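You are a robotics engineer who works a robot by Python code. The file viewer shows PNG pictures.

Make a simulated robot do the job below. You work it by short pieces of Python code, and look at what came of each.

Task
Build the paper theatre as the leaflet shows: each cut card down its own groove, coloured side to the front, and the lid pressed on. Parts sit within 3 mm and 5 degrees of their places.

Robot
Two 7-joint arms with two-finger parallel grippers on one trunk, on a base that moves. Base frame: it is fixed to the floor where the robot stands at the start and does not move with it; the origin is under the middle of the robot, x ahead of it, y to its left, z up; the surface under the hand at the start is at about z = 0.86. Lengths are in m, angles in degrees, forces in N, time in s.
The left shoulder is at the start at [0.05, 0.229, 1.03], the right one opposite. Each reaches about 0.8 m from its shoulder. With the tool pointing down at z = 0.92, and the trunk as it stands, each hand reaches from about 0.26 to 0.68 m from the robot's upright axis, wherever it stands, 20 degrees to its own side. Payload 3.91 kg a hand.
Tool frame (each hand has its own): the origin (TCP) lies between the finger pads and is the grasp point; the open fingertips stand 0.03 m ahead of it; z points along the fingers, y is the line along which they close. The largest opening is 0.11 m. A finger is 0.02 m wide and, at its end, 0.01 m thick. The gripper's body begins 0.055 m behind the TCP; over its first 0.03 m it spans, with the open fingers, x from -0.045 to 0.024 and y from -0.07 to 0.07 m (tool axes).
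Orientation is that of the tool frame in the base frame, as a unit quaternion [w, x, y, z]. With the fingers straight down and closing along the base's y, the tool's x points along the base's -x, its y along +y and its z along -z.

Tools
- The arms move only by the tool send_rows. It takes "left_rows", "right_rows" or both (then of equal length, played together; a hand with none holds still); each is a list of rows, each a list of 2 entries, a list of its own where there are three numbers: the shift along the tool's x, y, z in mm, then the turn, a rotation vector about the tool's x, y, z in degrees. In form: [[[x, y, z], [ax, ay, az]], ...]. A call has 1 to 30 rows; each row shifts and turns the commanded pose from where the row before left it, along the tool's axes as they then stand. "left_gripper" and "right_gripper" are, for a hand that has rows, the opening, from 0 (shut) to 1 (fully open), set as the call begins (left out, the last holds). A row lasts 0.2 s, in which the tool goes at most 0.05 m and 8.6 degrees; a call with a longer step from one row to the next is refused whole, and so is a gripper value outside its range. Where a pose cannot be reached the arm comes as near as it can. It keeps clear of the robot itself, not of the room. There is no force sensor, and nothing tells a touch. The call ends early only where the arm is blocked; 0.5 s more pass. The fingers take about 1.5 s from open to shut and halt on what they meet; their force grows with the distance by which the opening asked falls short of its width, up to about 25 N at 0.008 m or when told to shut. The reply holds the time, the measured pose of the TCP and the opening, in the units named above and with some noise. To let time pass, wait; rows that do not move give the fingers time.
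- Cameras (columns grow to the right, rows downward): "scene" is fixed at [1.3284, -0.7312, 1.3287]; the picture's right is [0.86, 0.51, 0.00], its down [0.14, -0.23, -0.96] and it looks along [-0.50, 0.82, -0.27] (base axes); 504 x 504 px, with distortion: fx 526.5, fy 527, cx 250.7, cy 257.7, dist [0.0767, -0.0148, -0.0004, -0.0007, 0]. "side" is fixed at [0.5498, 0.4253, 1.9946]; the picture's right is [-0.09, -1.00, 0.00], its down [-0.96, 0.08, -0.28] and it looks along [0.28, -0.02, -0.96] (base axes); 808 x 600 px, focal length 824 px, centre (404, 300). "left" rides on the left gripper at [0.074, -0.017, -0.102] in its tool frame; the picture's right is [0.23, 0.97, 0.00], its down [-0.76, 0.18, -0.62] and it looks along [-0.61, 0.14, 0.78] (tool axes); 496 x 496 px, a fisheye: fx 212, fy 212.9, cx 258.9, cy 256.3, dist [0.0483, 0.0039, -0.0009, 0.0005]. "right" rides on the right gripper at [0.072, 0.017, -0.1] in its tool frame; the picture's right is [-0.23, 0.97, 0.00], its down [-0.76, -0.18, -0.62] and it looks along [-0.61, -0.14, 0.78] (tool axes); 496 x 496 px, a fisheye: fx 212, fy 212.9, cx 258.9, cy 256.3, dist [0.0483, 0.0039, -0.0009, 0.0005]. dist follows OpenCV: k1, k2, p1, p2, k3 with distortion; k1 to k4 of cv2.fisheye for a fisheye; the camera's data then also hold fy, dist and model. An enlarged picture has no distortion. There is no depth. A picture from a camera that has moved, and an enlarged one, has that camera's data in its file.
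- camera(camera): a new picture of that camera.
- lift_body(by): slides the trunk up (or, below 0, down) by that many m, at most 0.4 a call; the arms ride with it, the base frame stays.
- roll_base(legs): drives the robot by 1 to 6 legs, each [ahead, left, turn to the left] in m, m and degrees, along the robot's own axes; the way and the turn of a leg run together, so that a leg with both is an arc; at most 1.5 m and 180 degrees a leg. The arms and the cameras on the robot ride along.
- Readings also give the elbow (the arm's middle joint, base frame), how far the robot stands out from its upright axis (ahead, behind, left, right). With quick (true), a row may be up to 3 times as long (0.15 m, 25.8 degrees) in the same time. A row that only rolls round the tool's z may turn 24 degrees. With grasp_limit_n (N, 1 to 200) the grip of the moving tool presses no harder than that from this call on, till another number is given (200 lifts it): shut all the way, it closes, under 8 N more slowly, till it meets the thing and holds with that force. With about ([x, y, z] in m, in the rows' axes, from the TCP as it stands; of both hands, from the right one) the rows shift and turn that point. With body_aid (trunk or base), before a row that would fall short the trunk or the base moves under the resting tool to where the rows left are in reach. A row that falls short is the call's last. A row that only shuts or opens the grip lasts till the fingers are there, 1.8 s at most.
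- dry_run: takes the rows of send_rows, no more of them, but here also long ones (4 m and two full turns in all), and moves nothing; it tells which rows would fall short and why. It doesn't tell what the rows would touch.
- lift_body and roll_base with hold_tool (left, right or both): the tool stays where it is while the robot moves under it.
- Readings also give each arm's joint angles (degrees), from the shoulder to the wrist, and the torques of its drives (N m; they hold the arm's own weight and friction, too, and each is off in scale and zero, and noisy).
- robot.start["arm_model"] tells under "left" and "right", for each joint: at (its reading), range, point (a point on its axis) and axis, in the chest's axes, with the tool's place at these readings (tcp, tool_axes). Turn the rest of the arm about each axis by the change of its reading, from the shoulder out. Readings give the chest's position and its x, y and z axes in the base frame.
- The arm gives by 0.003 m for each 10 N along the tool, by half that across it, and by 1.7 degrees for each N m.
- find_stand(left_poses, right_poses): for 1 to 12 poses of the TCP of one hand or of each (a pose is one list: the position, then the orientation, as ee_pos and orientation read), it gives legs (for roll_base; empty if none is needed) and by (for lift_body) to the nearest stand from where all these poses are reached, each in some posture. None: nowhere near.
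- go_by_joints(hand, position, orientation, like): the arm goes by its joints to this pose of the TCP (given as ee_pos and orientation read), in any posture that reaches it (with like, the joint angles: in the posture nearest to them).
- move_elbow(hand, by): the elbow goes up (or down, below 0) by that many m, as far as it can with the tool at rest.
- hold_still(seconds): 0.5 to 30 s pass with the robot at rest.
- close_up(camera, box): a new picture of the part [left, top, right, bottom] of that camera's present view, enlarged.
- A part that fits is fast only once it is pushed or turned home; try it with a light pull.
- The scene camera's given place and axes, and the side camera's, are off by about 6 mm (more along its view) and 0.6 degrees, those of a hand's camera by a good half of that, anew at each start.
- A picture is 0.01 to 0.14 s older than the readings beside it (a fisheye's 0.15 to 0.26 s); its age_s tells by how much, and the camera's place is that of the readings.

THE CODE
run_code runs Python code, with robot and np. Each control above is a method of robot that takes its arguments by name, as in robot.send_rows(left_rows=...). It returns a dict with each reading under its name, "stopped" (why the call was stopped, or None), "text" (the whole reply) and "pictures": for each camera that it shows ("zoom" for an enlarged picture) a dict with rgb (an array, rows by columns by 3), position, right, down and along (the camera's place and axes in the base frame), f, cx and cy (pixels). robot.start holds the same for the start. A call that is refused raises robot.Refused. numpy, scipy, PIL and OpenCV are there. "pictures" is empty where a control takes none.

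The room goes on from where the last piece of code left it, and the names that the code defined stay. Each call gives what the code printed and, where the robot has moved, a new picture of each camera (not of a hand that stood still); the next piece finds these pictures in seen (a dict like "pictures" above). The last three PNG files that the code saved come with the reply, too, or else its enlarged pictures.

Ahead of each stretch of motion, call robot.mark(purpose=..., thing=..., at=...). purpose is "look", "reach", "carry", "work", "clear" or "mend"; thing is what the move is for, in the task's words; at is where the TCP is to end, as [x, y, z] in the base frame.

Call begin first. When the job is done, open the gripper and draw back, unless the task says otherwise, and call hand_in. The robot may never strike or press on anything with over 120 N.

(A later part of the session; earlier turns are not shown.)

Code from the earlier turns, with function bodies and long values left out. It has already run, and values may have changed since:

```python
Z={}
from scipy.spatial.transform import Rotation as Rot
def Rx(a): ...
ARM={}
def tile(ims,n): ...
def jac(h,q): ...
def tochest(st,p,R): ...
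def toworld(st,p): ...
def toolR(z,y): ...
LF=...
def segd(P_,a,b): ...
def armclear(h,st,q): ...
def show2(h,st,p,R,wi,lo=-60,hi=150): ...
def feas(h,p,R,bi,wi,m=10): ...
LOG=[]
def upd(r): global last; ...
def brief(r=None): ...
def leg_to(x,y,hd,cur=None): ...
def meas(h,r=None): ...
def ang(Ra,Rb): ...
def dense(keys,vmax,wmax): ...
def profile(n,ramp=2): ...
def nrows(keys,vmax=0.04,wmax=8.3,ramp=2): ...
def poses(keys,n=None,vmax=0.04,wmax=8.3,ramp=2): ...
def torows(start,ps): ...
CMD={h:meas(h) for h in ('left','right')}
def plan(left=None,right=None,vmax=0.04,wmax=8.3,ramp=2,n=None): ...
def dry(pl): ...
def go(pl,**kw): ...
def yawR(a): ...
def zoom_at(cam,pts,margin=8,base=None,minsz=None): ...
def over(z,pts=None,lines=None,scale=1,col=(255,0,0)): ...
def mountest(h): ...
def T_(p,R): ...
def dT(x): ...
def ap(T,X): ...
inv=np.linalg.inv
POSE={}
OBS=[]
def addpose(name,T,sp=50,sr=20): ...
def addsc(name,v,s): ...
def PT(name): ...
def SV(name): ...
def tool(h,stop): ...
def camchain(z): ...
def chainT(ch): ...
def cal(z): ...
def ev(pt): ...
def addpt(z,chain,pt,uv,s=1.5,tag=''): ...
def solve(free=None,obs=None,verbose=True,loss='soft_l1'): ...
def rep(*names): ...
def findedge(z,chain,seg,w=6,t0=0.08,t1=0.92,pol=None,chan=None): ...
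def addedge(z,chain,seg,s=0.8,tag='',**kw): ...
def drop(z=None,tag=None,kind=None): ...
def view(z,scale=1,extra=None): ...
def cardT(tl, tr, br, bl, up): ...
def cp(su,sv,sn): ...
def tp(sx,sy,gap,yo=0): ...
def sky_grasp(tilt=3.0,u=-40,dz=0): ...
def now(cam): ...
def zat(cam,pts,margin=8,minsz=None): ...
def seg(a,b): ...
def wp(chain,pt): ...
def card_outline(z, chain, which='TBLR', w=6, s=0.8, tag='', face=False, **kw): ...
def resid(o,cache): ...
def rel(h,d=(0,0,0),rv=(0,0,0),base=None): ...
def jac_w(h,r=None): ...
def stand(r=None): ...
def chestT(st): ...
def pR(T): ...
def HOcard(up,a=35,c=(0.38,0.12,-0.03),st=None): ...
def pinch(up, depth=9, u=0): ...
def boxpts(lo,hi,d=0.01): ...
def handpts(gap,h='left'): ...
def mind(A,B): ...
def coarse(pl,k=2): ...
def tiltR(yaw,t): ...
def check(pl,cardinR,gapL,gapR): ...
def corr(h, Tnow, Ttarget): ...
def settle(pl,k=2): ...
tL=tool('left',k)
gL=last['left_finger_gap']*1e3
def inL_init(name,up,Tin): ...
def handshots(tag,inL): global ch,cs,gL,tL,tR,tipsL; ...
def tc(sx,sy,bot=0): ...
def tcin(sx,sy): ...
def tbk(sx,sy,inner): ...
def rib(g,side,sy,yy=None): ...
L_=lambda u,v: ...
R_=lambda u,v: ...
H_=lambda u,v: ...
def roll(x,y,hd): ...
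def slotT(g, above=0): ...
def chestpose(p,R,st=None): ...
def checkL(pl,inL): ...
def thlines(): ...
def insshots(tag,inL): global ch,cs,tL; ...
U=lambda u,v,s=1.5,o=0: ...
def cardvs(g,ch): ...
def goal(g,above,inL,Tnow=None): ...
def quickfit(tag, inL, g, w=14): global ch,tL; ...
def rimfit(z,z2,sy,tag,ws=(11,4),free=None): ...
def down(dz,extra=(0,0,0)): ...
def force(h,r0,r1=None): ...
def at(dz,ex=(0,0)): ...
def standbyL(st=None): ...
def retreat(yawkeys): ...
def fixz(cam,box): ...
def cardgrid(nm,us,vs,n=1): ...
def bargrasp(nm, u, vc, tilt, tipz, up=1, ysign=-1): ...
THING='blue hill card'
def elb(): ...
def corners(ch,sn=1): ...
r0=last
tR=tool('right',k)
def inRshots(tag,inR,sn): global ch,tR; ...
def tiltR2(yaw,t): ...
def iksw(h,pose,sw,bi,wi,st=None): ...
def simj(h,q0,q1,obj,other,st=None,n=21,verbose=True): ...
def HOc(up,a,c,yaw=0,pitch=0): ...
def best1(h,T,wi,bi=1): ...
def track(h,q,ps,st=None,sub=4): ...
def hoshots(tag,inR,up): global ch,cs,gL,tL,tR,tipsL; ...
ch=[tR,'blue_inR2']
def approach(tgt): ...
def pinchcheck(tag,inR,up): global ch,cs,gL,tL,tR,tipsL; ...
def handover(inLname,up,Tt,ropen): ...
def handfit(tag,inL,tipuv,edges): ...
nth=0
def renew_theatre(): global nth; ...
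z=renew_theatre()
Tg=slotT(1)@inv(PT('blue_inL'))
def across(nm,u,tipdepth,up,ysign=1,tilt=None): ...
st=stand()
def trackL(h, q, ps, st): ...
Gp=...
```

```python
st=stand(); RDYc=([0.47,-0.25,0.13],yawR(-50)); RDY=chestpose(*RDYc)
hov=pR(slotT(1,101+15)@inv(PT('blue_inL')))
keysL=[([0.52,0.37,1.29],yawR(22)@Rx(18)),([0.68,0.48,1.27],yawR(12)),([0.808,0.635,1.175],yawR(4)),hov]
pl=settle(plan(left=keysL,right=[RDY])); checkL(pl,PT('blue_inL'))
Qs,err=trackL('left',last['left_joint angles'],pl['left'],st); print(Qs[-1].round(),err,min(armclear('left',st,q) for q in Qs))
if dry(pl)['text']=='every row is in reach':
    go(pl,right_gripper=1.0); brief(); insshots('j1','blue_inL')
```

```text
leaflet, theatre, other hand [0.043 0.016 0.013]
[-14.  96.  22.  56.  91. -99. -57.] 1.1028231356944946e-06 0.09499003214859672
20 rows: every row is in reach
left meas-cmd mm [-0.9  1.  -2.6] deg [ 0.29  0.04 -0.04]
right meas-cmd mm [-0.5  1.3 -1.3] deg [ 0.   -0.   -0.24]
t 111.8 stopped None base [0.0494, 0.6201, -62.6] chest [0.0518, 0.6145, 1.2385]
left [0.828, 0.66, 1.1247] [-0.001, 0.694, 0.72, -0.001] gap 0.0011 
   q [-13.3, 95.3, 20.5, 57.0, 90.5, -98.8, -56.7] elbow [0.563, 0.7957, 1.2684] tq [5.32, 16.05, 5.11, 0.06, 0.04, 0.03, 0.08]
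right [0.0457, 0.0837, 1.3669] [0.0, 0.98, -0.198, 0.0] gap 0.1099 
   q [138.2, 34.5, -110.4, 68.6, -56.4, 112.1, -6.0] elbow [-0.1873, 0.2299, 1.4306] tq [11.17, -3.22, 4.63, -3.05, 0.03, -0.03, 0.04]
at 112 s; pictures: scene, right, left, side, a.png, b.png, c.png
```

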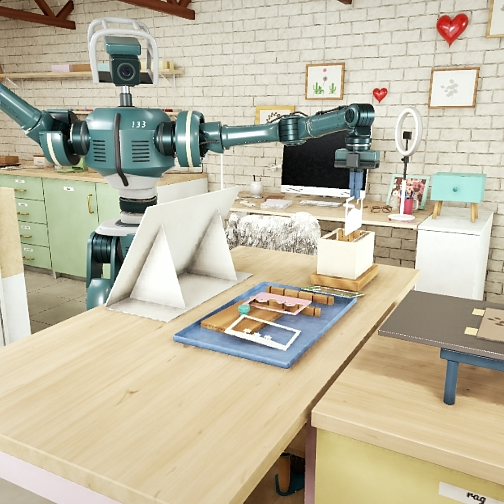

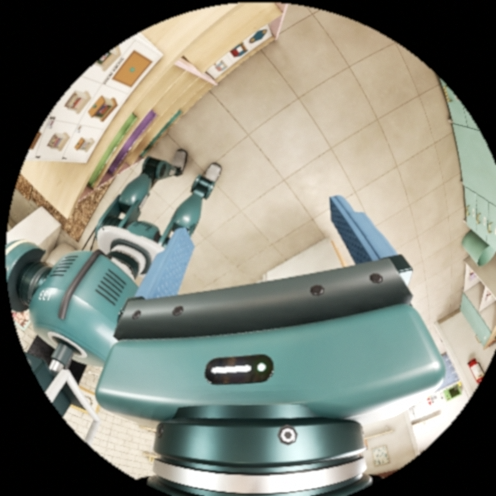

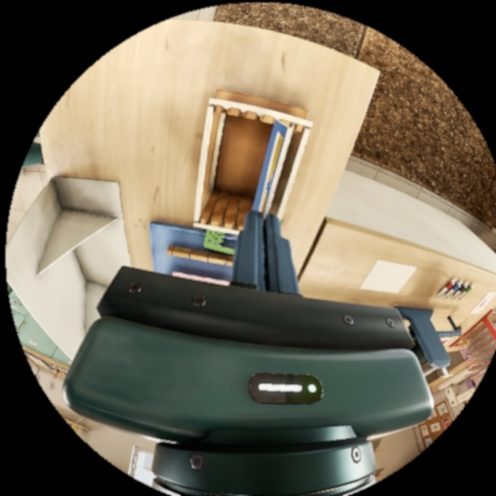

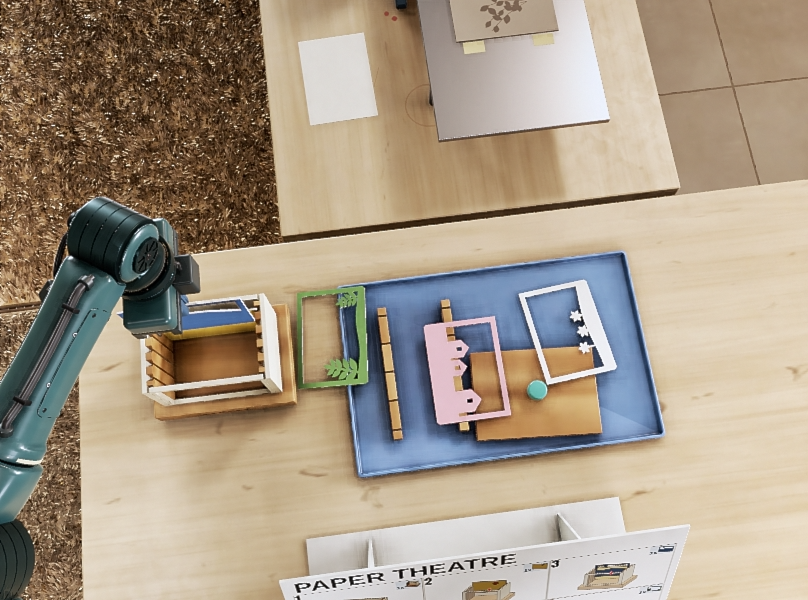

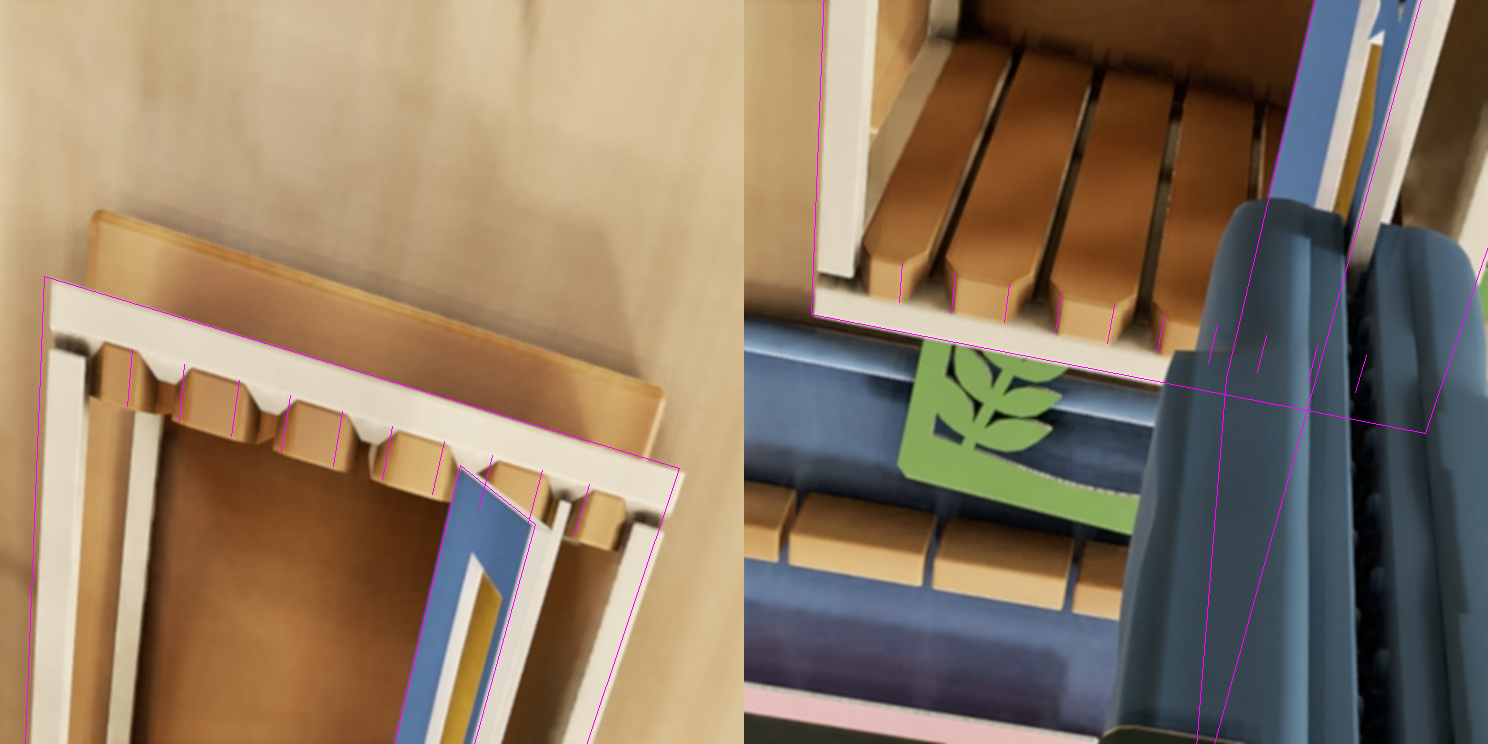

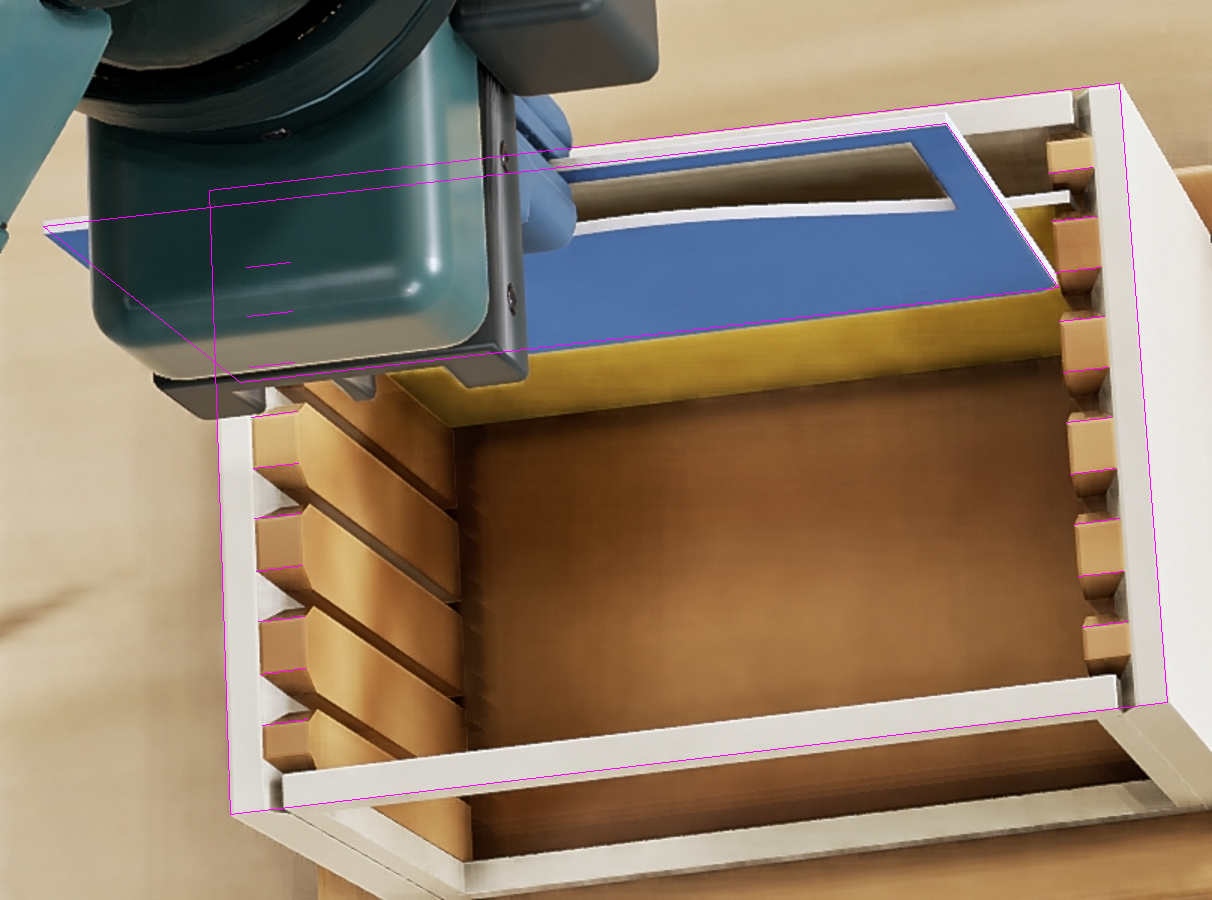

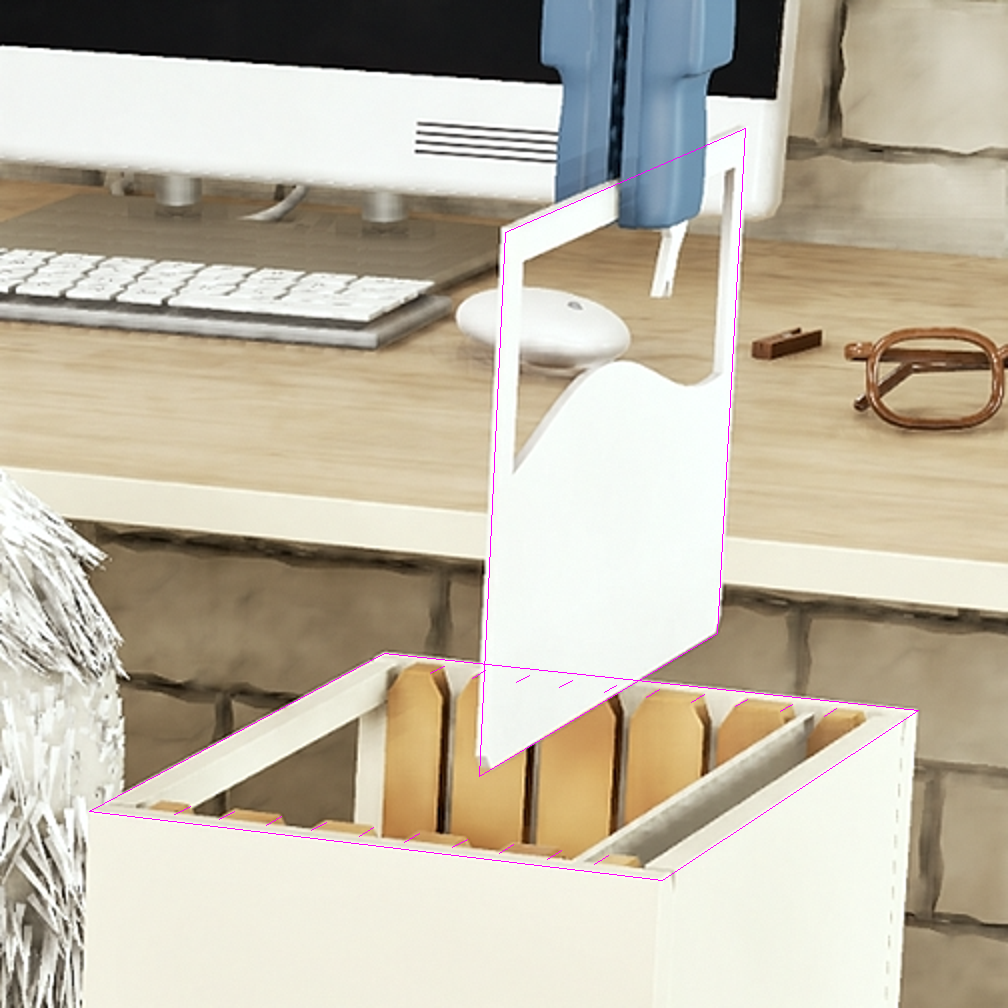

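```python
def hoverfit(tag,inL,g,free=None):
    POSE[tL]['s'][:3]=1.6; sy=1 if cal(Z[tag+'ln'])['position'][1]>0.658 else -1
    s=1 if PT(inL)[0,0]>0 else -1; ny=1 if PT(inL)[1,2]>0 else -1; fr=free or [tL,inL]
    for w in (9,4):
        drop(tag=tag)
        z=Z[tag+'ln']
        addedge(z,['th'],seg(tc(1,sy),tc(-1,sy)),w=w,tag=tag+' near',chan=[0,0,1])
        addedge(z,['th'],seg(tc(-1,sy),tc(-1,-sy)),w=w,t0=0.08,t1=0.6,tag=tag+' front',chan=[0,0,1])
        addedge(z,['th'],seg(tc(1,sy),tc(1,-sy)),w=w,t0=0.08,t1=0.6,tag=tag+' back',chan=[0,0,1])
        addedge(Z[tag+'lf'],['th'],seg(tc(-1,-sy),tc(1,-sy)),w=w,t0=0.03,t1=0.25 if sy<0 else 0.45,tag=tag+' far',chan=[0,0,1])
        if w==4:
            addedge(z,ch,seg(cp(s,1,-ny),cp(-s,1,-ny)),w=w,t0=0.04,t1=0.4,tag=tag+' B'); addedge(z,ch,seg(cp(s,0,-ny),cp(-s,0,-ny)),w=3,t0=0.03,t1=0.3,tag=tag+' T',s=1.5)
            z=Z[tag+'sd']; addedge(z,ch,seg(cp(1,1,1),cp(-1,1,1)),w=5,t0=0.05,t1=0.6,tag=tag+' sdB'); addedge(z,ch,seg(cp(1,0,1),cp(1,1,1)),w=4,tag=tag+' sdR'); addedge(z,ch,seg(cp(1,0,1),cp(-1,0,1)),w=4,t0=0.02,t1=0.35,tag=tag+' sdT')
            card_outline(Z[tag+'sc'],ch,'BLR',w=3,tag=tag+' sc')
        solve(free=fr if w==4 else [tL],verbose=(w==4))
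    rep(tL,inL); T=cardvs(g,ch); print('true-cmd now',(PT(tL)[:3,3]-CMD['left'][0])*1e3)
    ex=thlines(); tile([view(Z[tag+'ln'],1.3,extra=ex),view(Z[tag+'lf'],1.3,extra=ex),view(Z[tag+'sc'],1.28)],3).save('a.png'); view(Z[tag+'sd'],1.2).save('b.png')
hoverfit('j1','blue_inL',1)
```

```text
rms 0.91 n 19
left@38 x [-0.19 -0.85 -0.35  0.01  0.15 -0.15] sd [0.22 0.19 0.26 0.08 0.09 0.09] pos [0.8272 0.6598 1.1251]
blue_inL x [-0.09  0.19 -0.14  0.08 -0.02 -0.26] sd [0.07 0.15 0.11 0.06 0.1  0.08] pos [-0.0001  0.0001  0.0219]
card vs seat: bottom corners (u,v,n) mm [[-71.41, 114.43, 2.08], [67.99, 113.42, 1.63]] rot [-0.1   0.19 -0.42]
true-cmd now [-1.7344  0.7468 -2.2236]
at 112 s; pictures: a.png, b.png
```

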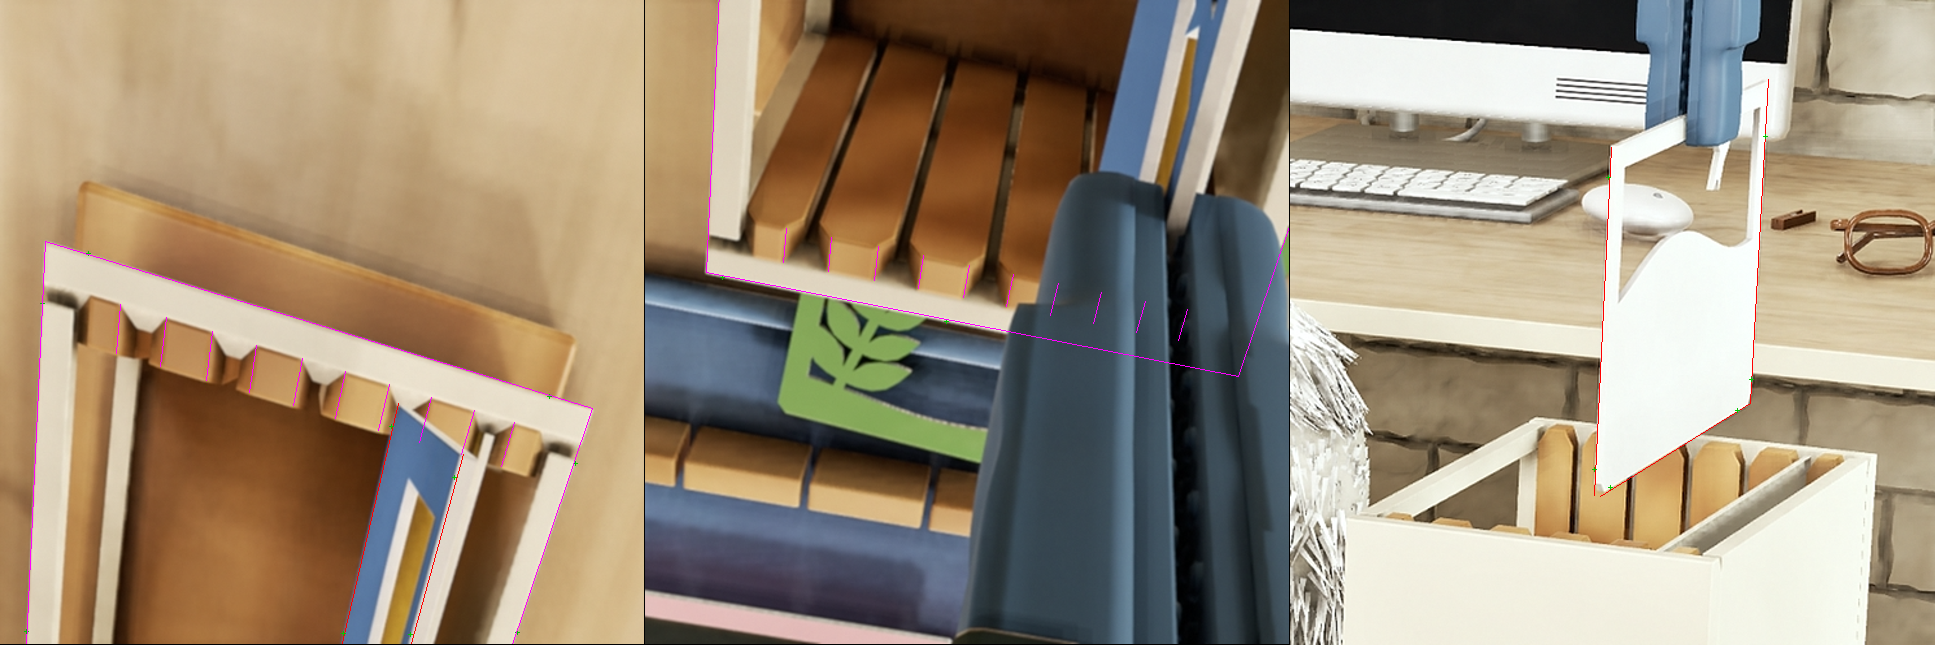

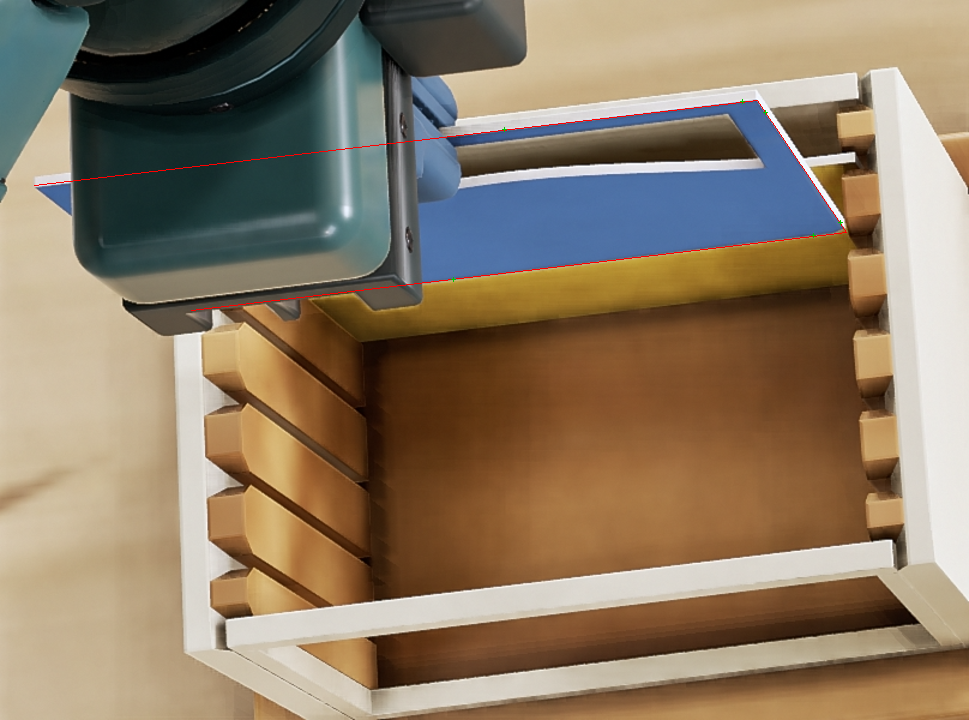

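```python
def slide(g,inL,bias=(-0.9,0.0)):
    global r0
    r0=last; robot.mark(purpose='carry',thing=THING,at=goal(g,0,inL)[0].round(3).tolist())
    ps=[goal(g,a,inL) for a in (111,106,101,96,90,82,71,58,45,33,23,16,13,13,13)]
    ps=[(p+np.array([bias[0],bias[1],0])*1e-3,R) for p,R in ps]
    go({'left':ps}); brief(); print(force('left',r0))
def slidecheck(tag,g,inL):
    z,z2,sy=quickfit(tag,inL,g); rimfit(z,z2,sy,tag); T=cardvs(g,ch); print('top centre',(T[:3,3]*1e3).round(2),'true-cmd now',(PT(tL)[:3,3]-CMD['left'][0])*1e3)
    zd=fixz('side',[135,285,285,400]); c=corners(ch)
    tile([view(z2,1.2),view(zd,1.0,extra=thlines()[:1]+[c+c[:1]])],2).save('a.png')
slide(1,'blue_inL'); slidecheck('j2',1,'blue_inL')
```

```text
left meas-cmd mm [-0.7  0.3 -2.1] deg [ 0.14 -0.1   0.15]
t 114.9 stopped None base [0.0494, 0.6201, -62.6] chest [0.052, 0.6146, 1.2385]
left [0.8291, 0.6578, 1.0243] [0.004, 0.694, 0.72, -0.003] gap 0.0012 
   q [-19.8, 90.7, 13.3, 59.5, 94.3, -84.3, -55.9] elbow [0.5625, 0.8001, 1.2421] tq [4.07, 14.51, 4.66, -0.03, 0.5, -0.58, 0.05]
right [0.0466, 0.0815, 1.3661] [0.0, 0.98, -0.198, 0.0] gap 0.1099 
   q [138.1, 34.4, -110.4, 68.7, -56.4, 111.9, -5.9] elbow [-0.1849, 0.231, 1.4319] tq [11.57, -2.89, 4.57, -3.09, 0.02, -0.01, 0.02]
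(array([3.8, 0. , 1.5]), array([-1.25, -1.54, -0.45, -0.09,  0.46, -0.61, -0.03]))
rms 0.04 n 6
card vs seat: bottom corners (u,v,n) mm [[-68.37, 11.93, 0.48], [71.03, 12.68, 0.39]] rot [0.15 0.04 0.31]
top centre [ 0.79 12.31  0.69] true-cmd now [-1.6469  0.8205 -2.9283]
at 115 s; pictures: scene, left, side, a.png
```

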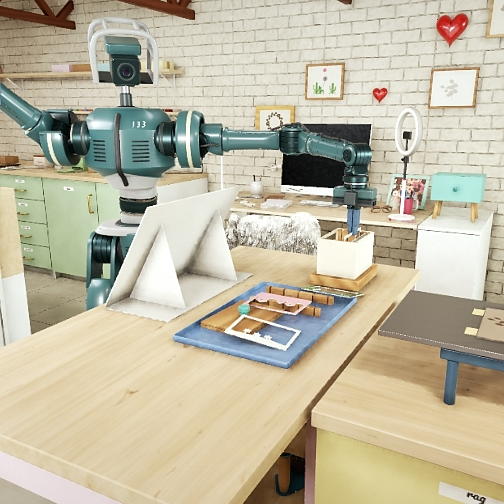

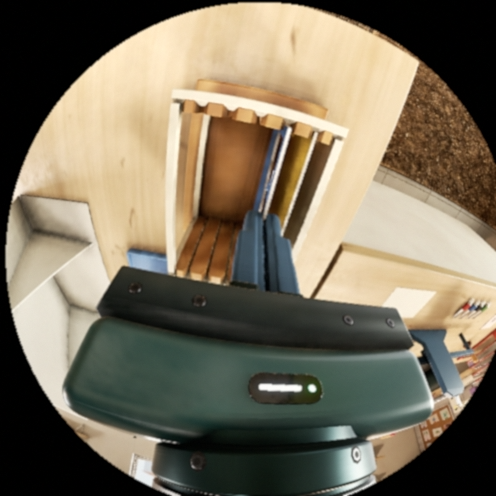

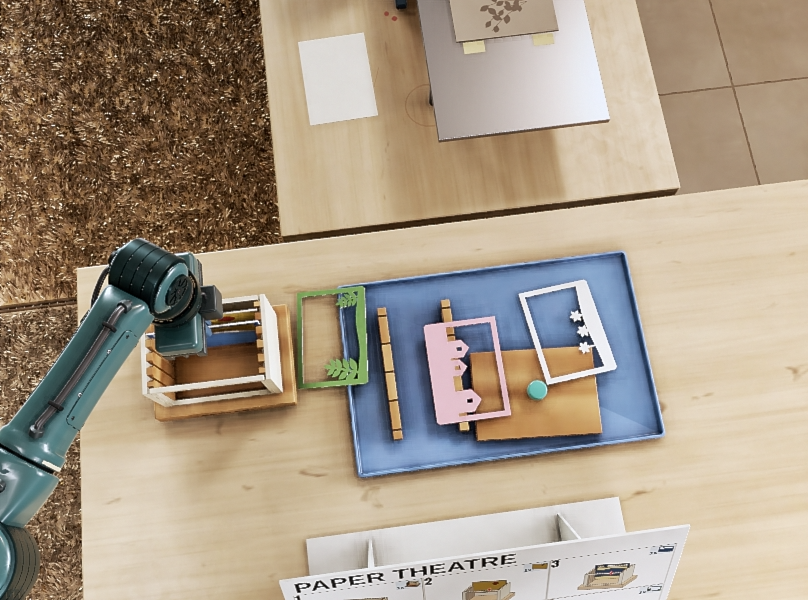

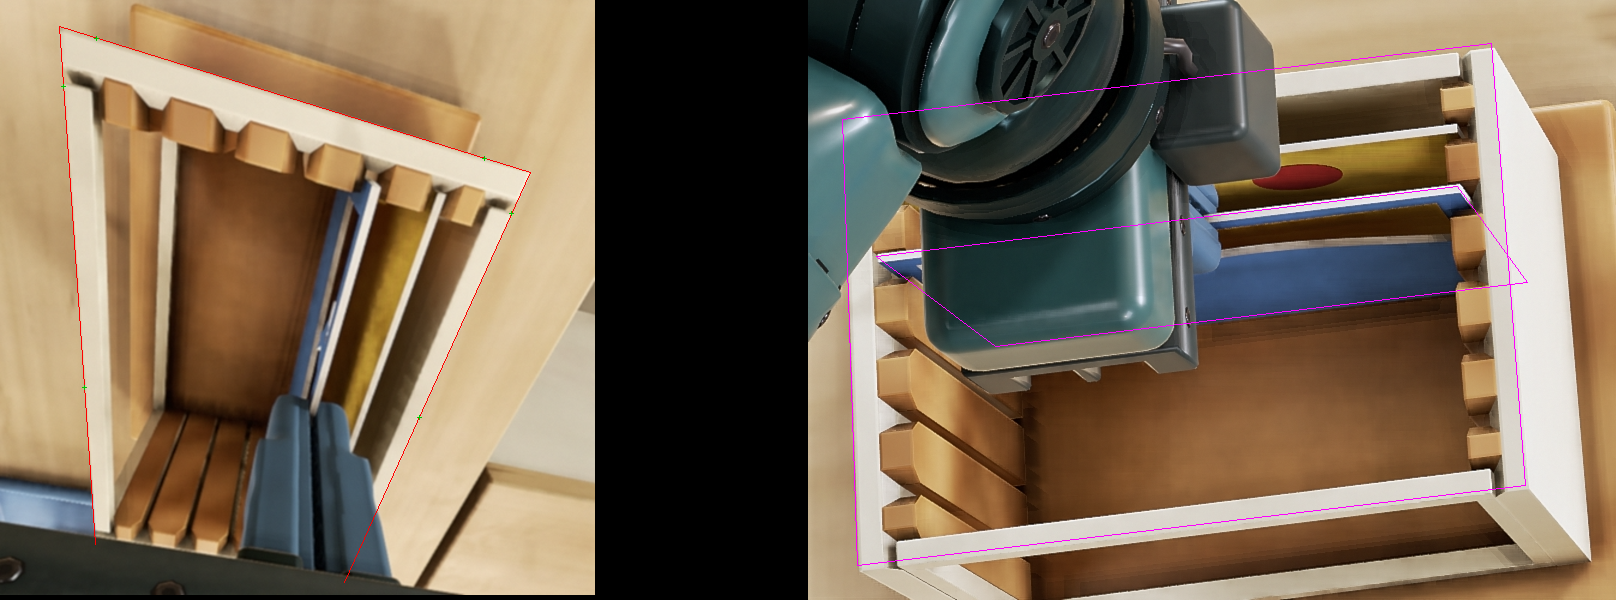

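```python
def seat(g,inL,extra=(0,0),over=1.3):
    T=inv(slotT(g))@chainT([tL,inL]); d=T[1,3]*1e3+over; Rs=slotT(g)[:3,:3]
    lat=-(Rs[:,0]*T[0,3]+Rs[:,2]*T[2,3])*1e3; ex=(lat[0]+extra[0],lat[1]+extra[1],0)
    r1=last; go({'left':[down(d*f,ex) for f in (0.2,0.5,0.78,0.93,1,1,1)]}); print(force('left',r0),force('left',r1))
seat(1,'blue_inL',extra=(0.4,0)); slidecheck('j3',1,'blue_inL')
```

```text
left meas-cmd mm [-2.2  0.5 -1.5] deg [-0.03  0.22  0.14]
(array([ 0.2, -0.3,  2.4]), array([-0.13, -2.71, -0.16, -0.74,  0.01, -0.08, -0.05])) (array([-3.6, -0.4,  1. ]), array([ 1.12, -1.17,  0.29, -0.65, -0.45,  0.53, -0.02]))
rms 0.1 n 6
card vs seat: bottom corners (u,v,n) mm [[-69.82, -1.12, 0.21], [69.58, -0.02, 0.03]] rot [-0.18  0.07  0.45]
top centre [-0.91 -0.58 -0.19] true-cmd now [-1.7709  1.7948 -2.2057]
at 116 s; pictures: scene, left, side, a.png
```

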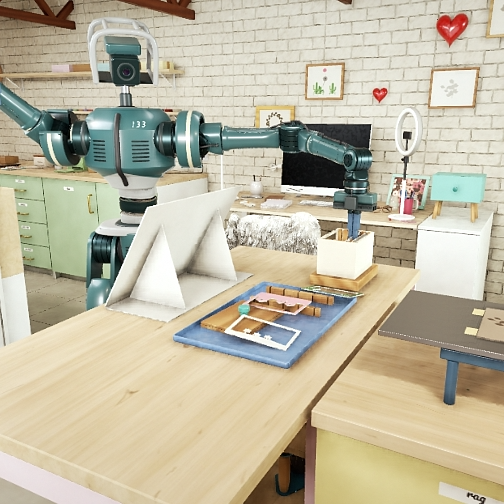

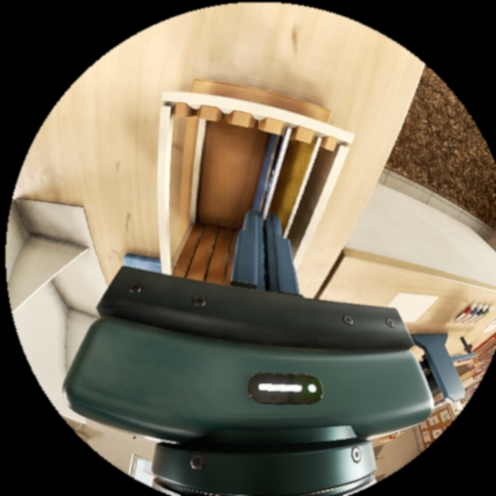

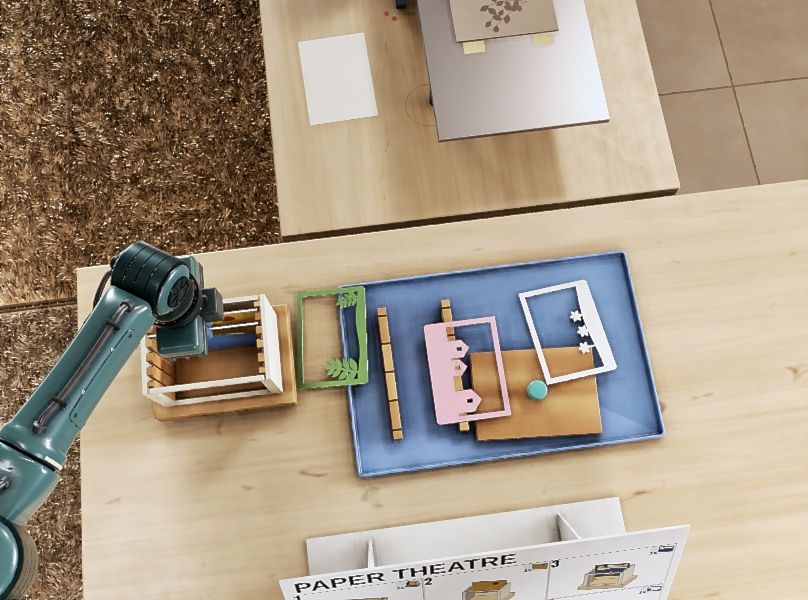

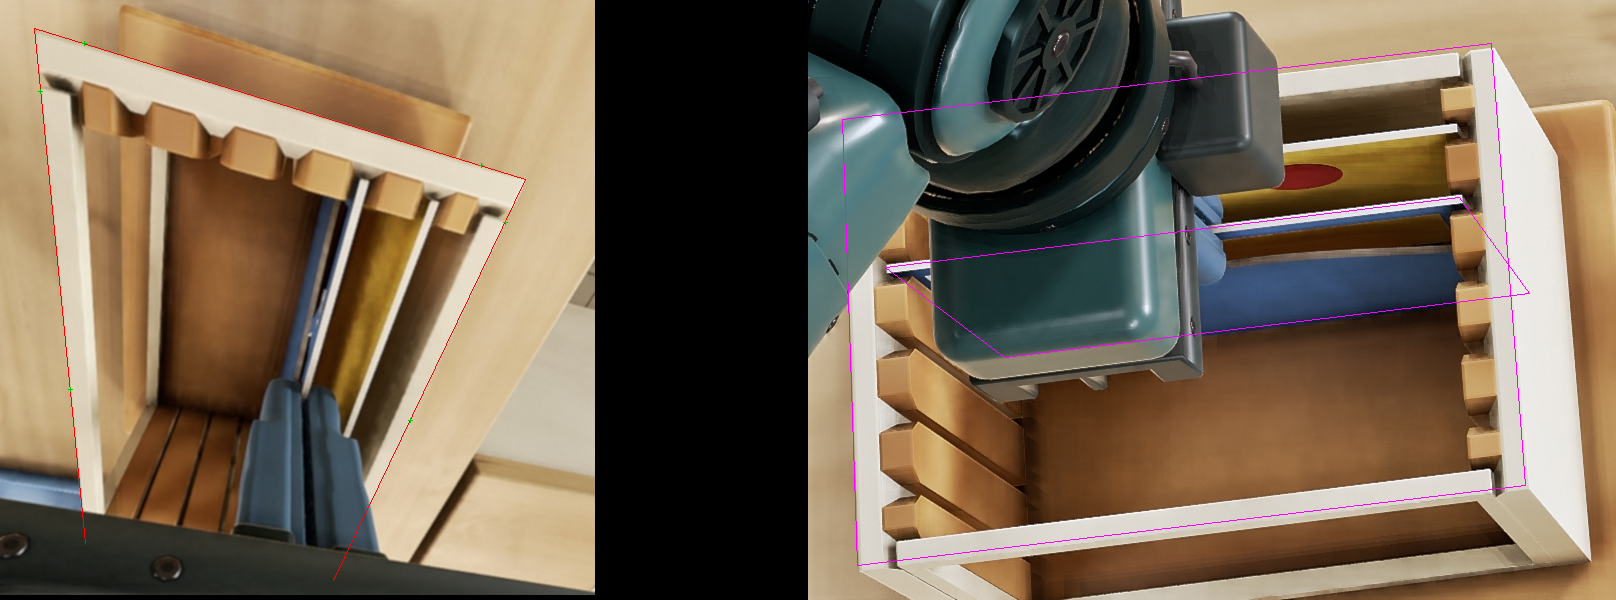

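```python
def leave(yawkeys,opening=0.06):
    pl=retreat(yawkeys); Qs,err=trackL('left',last['left_joint angles'],pl['left'],stand())
    print('end',Qs[-1].round(),round(err,4),'leaflet',round(min(mind(ap(T_(p,R),handpts(0.005)),LF) for p,R in pl['left']),3),round(min(armclear('left',stand(),q) for q in Qs),3))
    if dry(pl)['text']=='every row is in reach':
        go(pl,left_gripper=opening); brief()
        z=renew_theatre(); view(z,1.3,extra=thlines()[:1]).save('b.png')
print(last['left_joint angles'])
leave([([0.72,0.54,1.20],yawR(10)),([0.53,0.40,1.28],yawR(22)@Rx(18))])
```

```text
[-24.3, 92.8, 11.3, 58.4, 99.7, -80.0, -57.0]
end [-21. 121.  43. 104. 156. -77.  32.] 0.0 leaflet 0.117 0.078
22 rows: every row is in reach
left meas-cmd mm [-1.5 -0.3  0.5] deg [0.08 0.21 0.23]
t 121.7 stopped None base [0.0494, 0.6201, -62.6] chest [0.0529, 0.6166, 1.2398]
left [0.4206, 0.3783, 1.3048] [-0.179, 0.486, 0.804, -0.293] gap 0.0058 
   q [-21.8, 120.5, 43.4, 104.0, 155.7, -76.6, 32.5] elbow [0.5416, 0.7284, 1.3929] tq [7.44, 6.58, 5.55, -3.71, 0.53, 0.28, 0.03]
right [0.0464, 0.0817, 1.3661] [0.0, 0.98, -0.198, 0.0] gap 0.1099 
   q [138.1, 34.4, -110.4, 68.7, -56.4, 111.9, -5.9] elbow [-0.1849, 0.231, 1.4319] tq [11.63, -2.45, 4.61, -2.92, 0.0, -0.02, 0.04]
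rms 0.94 n 4
th x [-1.1  -0.3   0.   -0.    0.    0.12] sd [0.07 0.09 0.02 0.01 0.01 0.06] pos [0.8098 0.6579 0.9898]
at 122 s; pictures: scene, left, side, b.png
```

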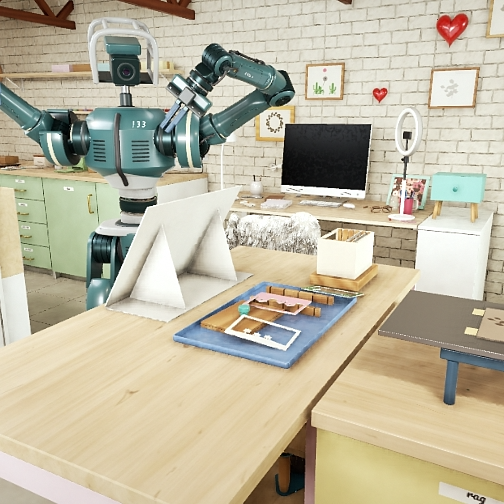

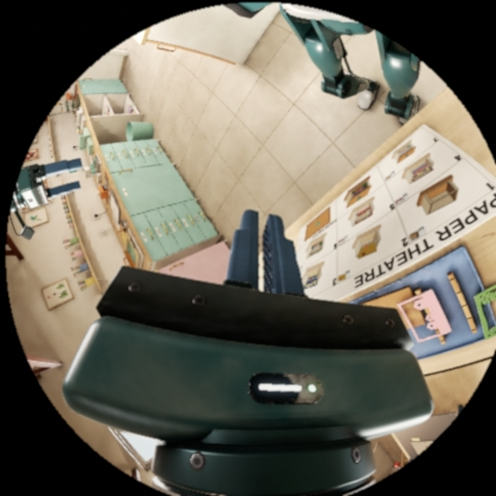

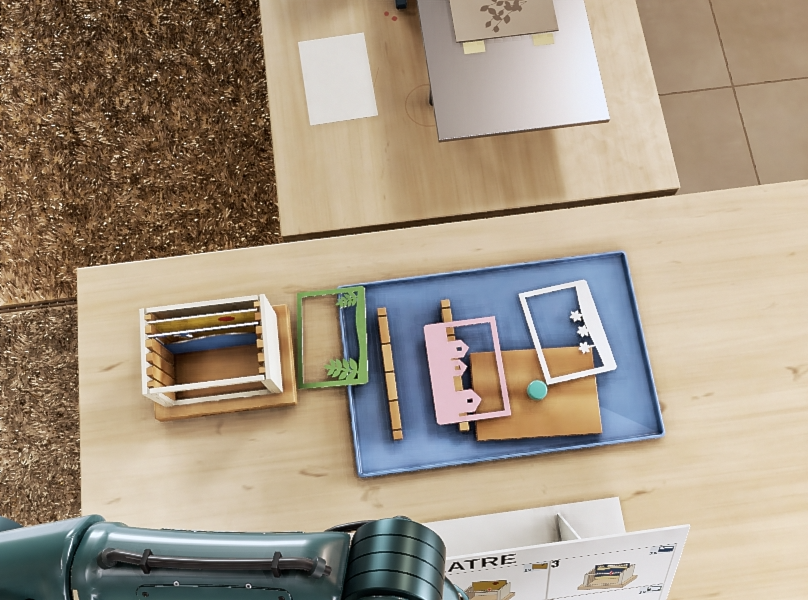

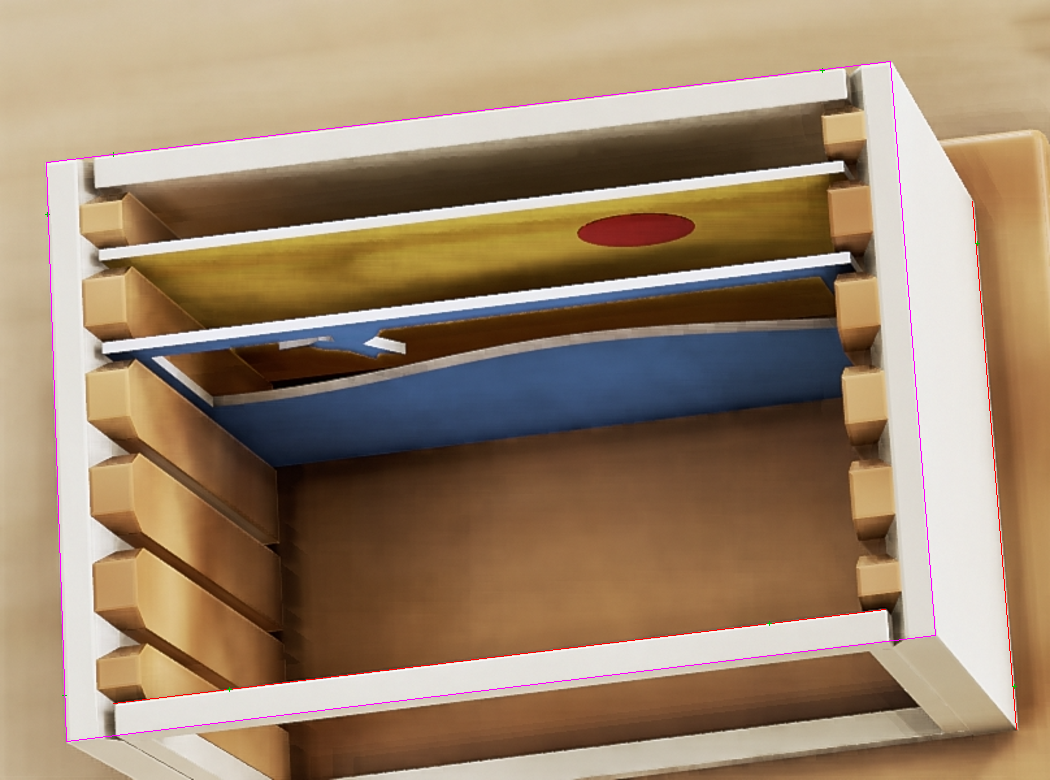

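```python
THING='pink houses card'
Gp=across('pink',36,5,1); qr=np.array(last['right_joint angles'])
def reachsim(s2,G,via,q=None):
    r2=chestpose(*RDYc,s2); ps=poses([r2]+via+[(G[0]-0.07*G[1][:,2],G[1]),G]); Qs,err=trackL('right',qr if q is None else q,ps,s2)
    return Qs[-1].round(),round(err,4),round(min(armclear('right',s2,q) for q in Qs),3)
for s2 in ((0.06,0.33,43,1.238),(0.06,0.33,47,1.238),(0.06,0.33,51,1.238),(0.06,0.27,47,1.238),(0.06,0.38,45,1.238)):
    print(s2,reachsim(s2,Gp,[(np.array([0.72,0.36,1.17]),yawR(-70))]))
robot.mark(purpose='reach',thing=THING,at=Gp[0].round(3).tolist())
roll(0.06,0.32,45)
for h in CMD: CMD[h]=meas(h)
print(reachsim(stand(),Gp,[(np.array([0.72,0.36,1.17]),yawR(-70))]))
```

```text
(0.06, 0.33, 43, 1.238) (array([ 100.,   57., -134.,   72.,  -71.,   58.,   48.]), np.float64(0.0), np.float64(0.053))
(0.06, 0.33, 47, 1.238) (array([ 103.,   64., -138.,   76.,  -73.,   57.,   49.]), np.float64(0.0), np.float64(0.057))
(0.06, 0.33, 51, 1.238) (array([ 108.,   71., -142.,   80.,  -76.,   57.,   50.]), np.float64(0.0), np.float64(0.058))
(0.06, 0.27, 47, 1.238) (array([  99.,   55., -134.,   71.,  -70.,   58.,   52.]), np.float64(0.0), np.float64(0.059))
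(0.06, 0.38, 45, 1.238) (array([ 105.,   68., -139.,   77.,  -75.,   57.,   45.]), np.float64(0.0), np.float64(0.05))
left meas-cmd [-4.4 -7.3 -0.8] [-0.22  0.18  0.05]
right meas-cmd [-5.6 -7.3 -2.6] [ 0.    0.   -0.42]
t 126.8 stopped None base [0.0624, 0.3151, 43.2] chest [0.0589, 0.3133, 1.2399]
left [0.1889, 0.7322, 1.3035] [0.124, -0.347, 0.873, -0.319] gap 0.0058 
   q [-21.8, 120.5, 43.3, 104.0, 155.7, -76.7, 32.4] elbow [-0.1815, 0.7568, 1.389] tq [7.89, 6.39, 5.37, -3.05, 0.49, 0.3, 0.06]
right [0.5751, 0.4512, 1.3656] [0.0, 0.75, 0.661, 0.0] gap 0.1099 
   q [138.1, 34.4, -110.4, 68.6, -56.4, 112.0, -6.0] elbow [0.4952, 0.1908, 1.4351] tq [11.55, -2.48, 4.55, -3.04, 0.02, -0.03, 0.02]
(array([  98.,   55., -133.,   71.,  -70.,   58.,   49.]), np.float64(0.0), np.float64(0.053))
at 127 s; pictures: scene, right, left, side
```

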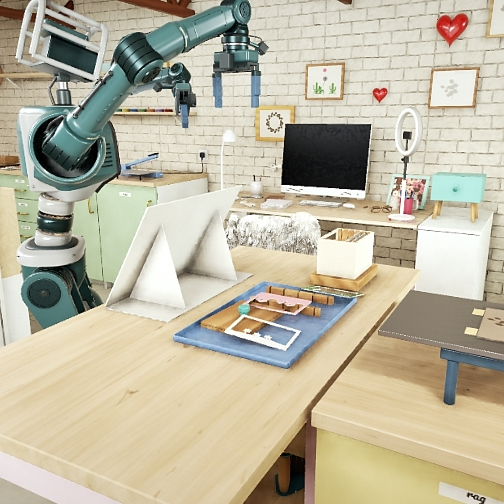

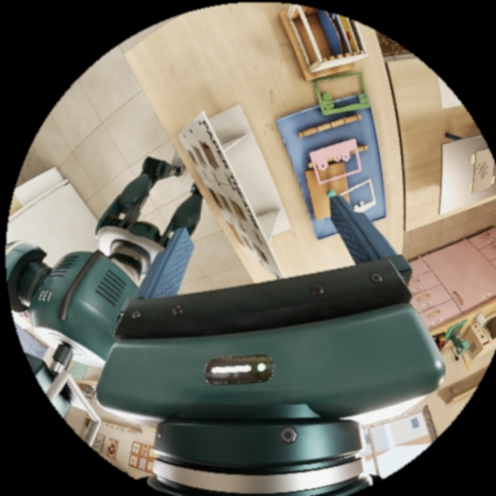

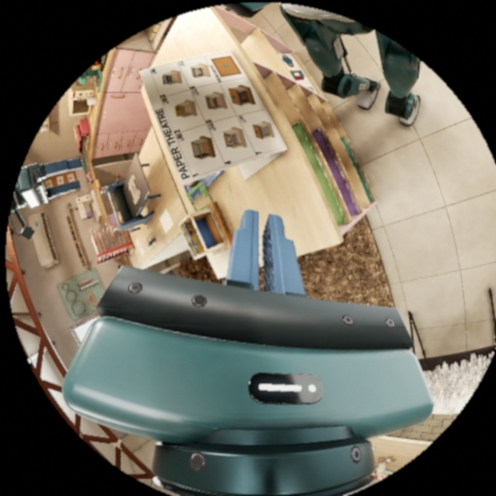

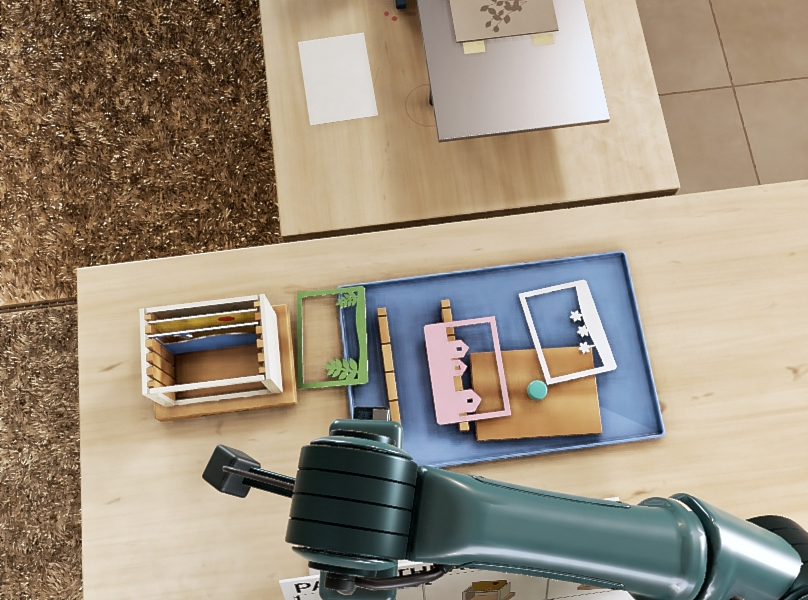

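```python
hov=rel('right',(0,0,-45),base=Gp)
pl=settle(plan(right=[([0.72,0.36,1.17],yawR(-68)),(hov[0]+[0,0.002,0.05],hov[1]),hov]))
if dry(pl)['text']=='every row is in reach': go(pl); brief(); elb()
def pickfit(tag,nm,up,which='TBLR',ws=(12,4),free=None,face=True):
    global tR
    k=len(LOG)-1; tR=tool('right',k); POSE[tR]['s'][:3]=1.5
    z=Z[tag]=zat('right',corners([nm],up),6)
    for w in ws:
        drop(tag=tag); card_outline(z,[nm],which,face=face,w=w,tag=tag); solve(free=free or [tR],verbose=(w==ws[-1]))
    rep(tR); Tt=inv(PT(tR))@PT(nm); print('card in tool',(Tt[:3,3]*1e3).round(2),'\n',Tt[:3,:3]); return z
z=pickfit('rp2','pink',1,free=None)
solve(free=[tR,'pink']); rep('pink')
view(z,1.5).save('a.png')
```

```text
17 rows: every row is in reach
right meas-cmd mm [-1.5  1.   2.8] deg [-0.07 -0.05 -0.11]
t 130.5 stopped None base [0.0624, 0.3151, 43.2] chest [0.0589, 0.3121, 1.2405]
left [0.1885, 0.7322, 1.3035] [0.124, -0.347, 0.873, -0.319] gap 0.0058 
   q [-21.8, 120.4, 43.3, 104.1, 155.6, -76.6, 32.4] elbow [-0.1833, 0.7578, 1.3931] tq [7.32, 6.8, 5.52, -3.36, 0.55, 0.36, 0.05]
right [0.7316, 0.3231, 0.9569] [-0.001, 1.0, 0.022, -0.002] gap 0.1099 
   q [98.2, 60.2, -121.1, 74.9, -78.9, 68.2, 52.0] elbow [0.553, 0.107, 1.2523] tq [12.19, -0.86, 5.45, -1.17, -0.01, 0.03, 0.01]
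arm to leaflet 0.062
rms 0.22 n 4
right@43 x [-1.91  0.73  1.84 -0.01 -0.04 -0.  ] sd [0.22 0.26 0.38 0.12 0.12 0.08] pos [0.7297 0.3223 0.9551]
card in tool [39.47 50.21 70.99] 
 [[-1.      0.002   0.0003]
 [ 0.002   1.      0.0015]
 [-0.0003  0.0015 -1.    ]]
rms 0.77 n 31
pink x [ 0.31 -2.73  4.39 -1.16 -0.26  0.24] sd [0.12 0.12 0.25 0.23 0.16 0.08] pos [0.771  0.274  0.8838]
at 130 s; pictures: scene, right, side, a.png
```

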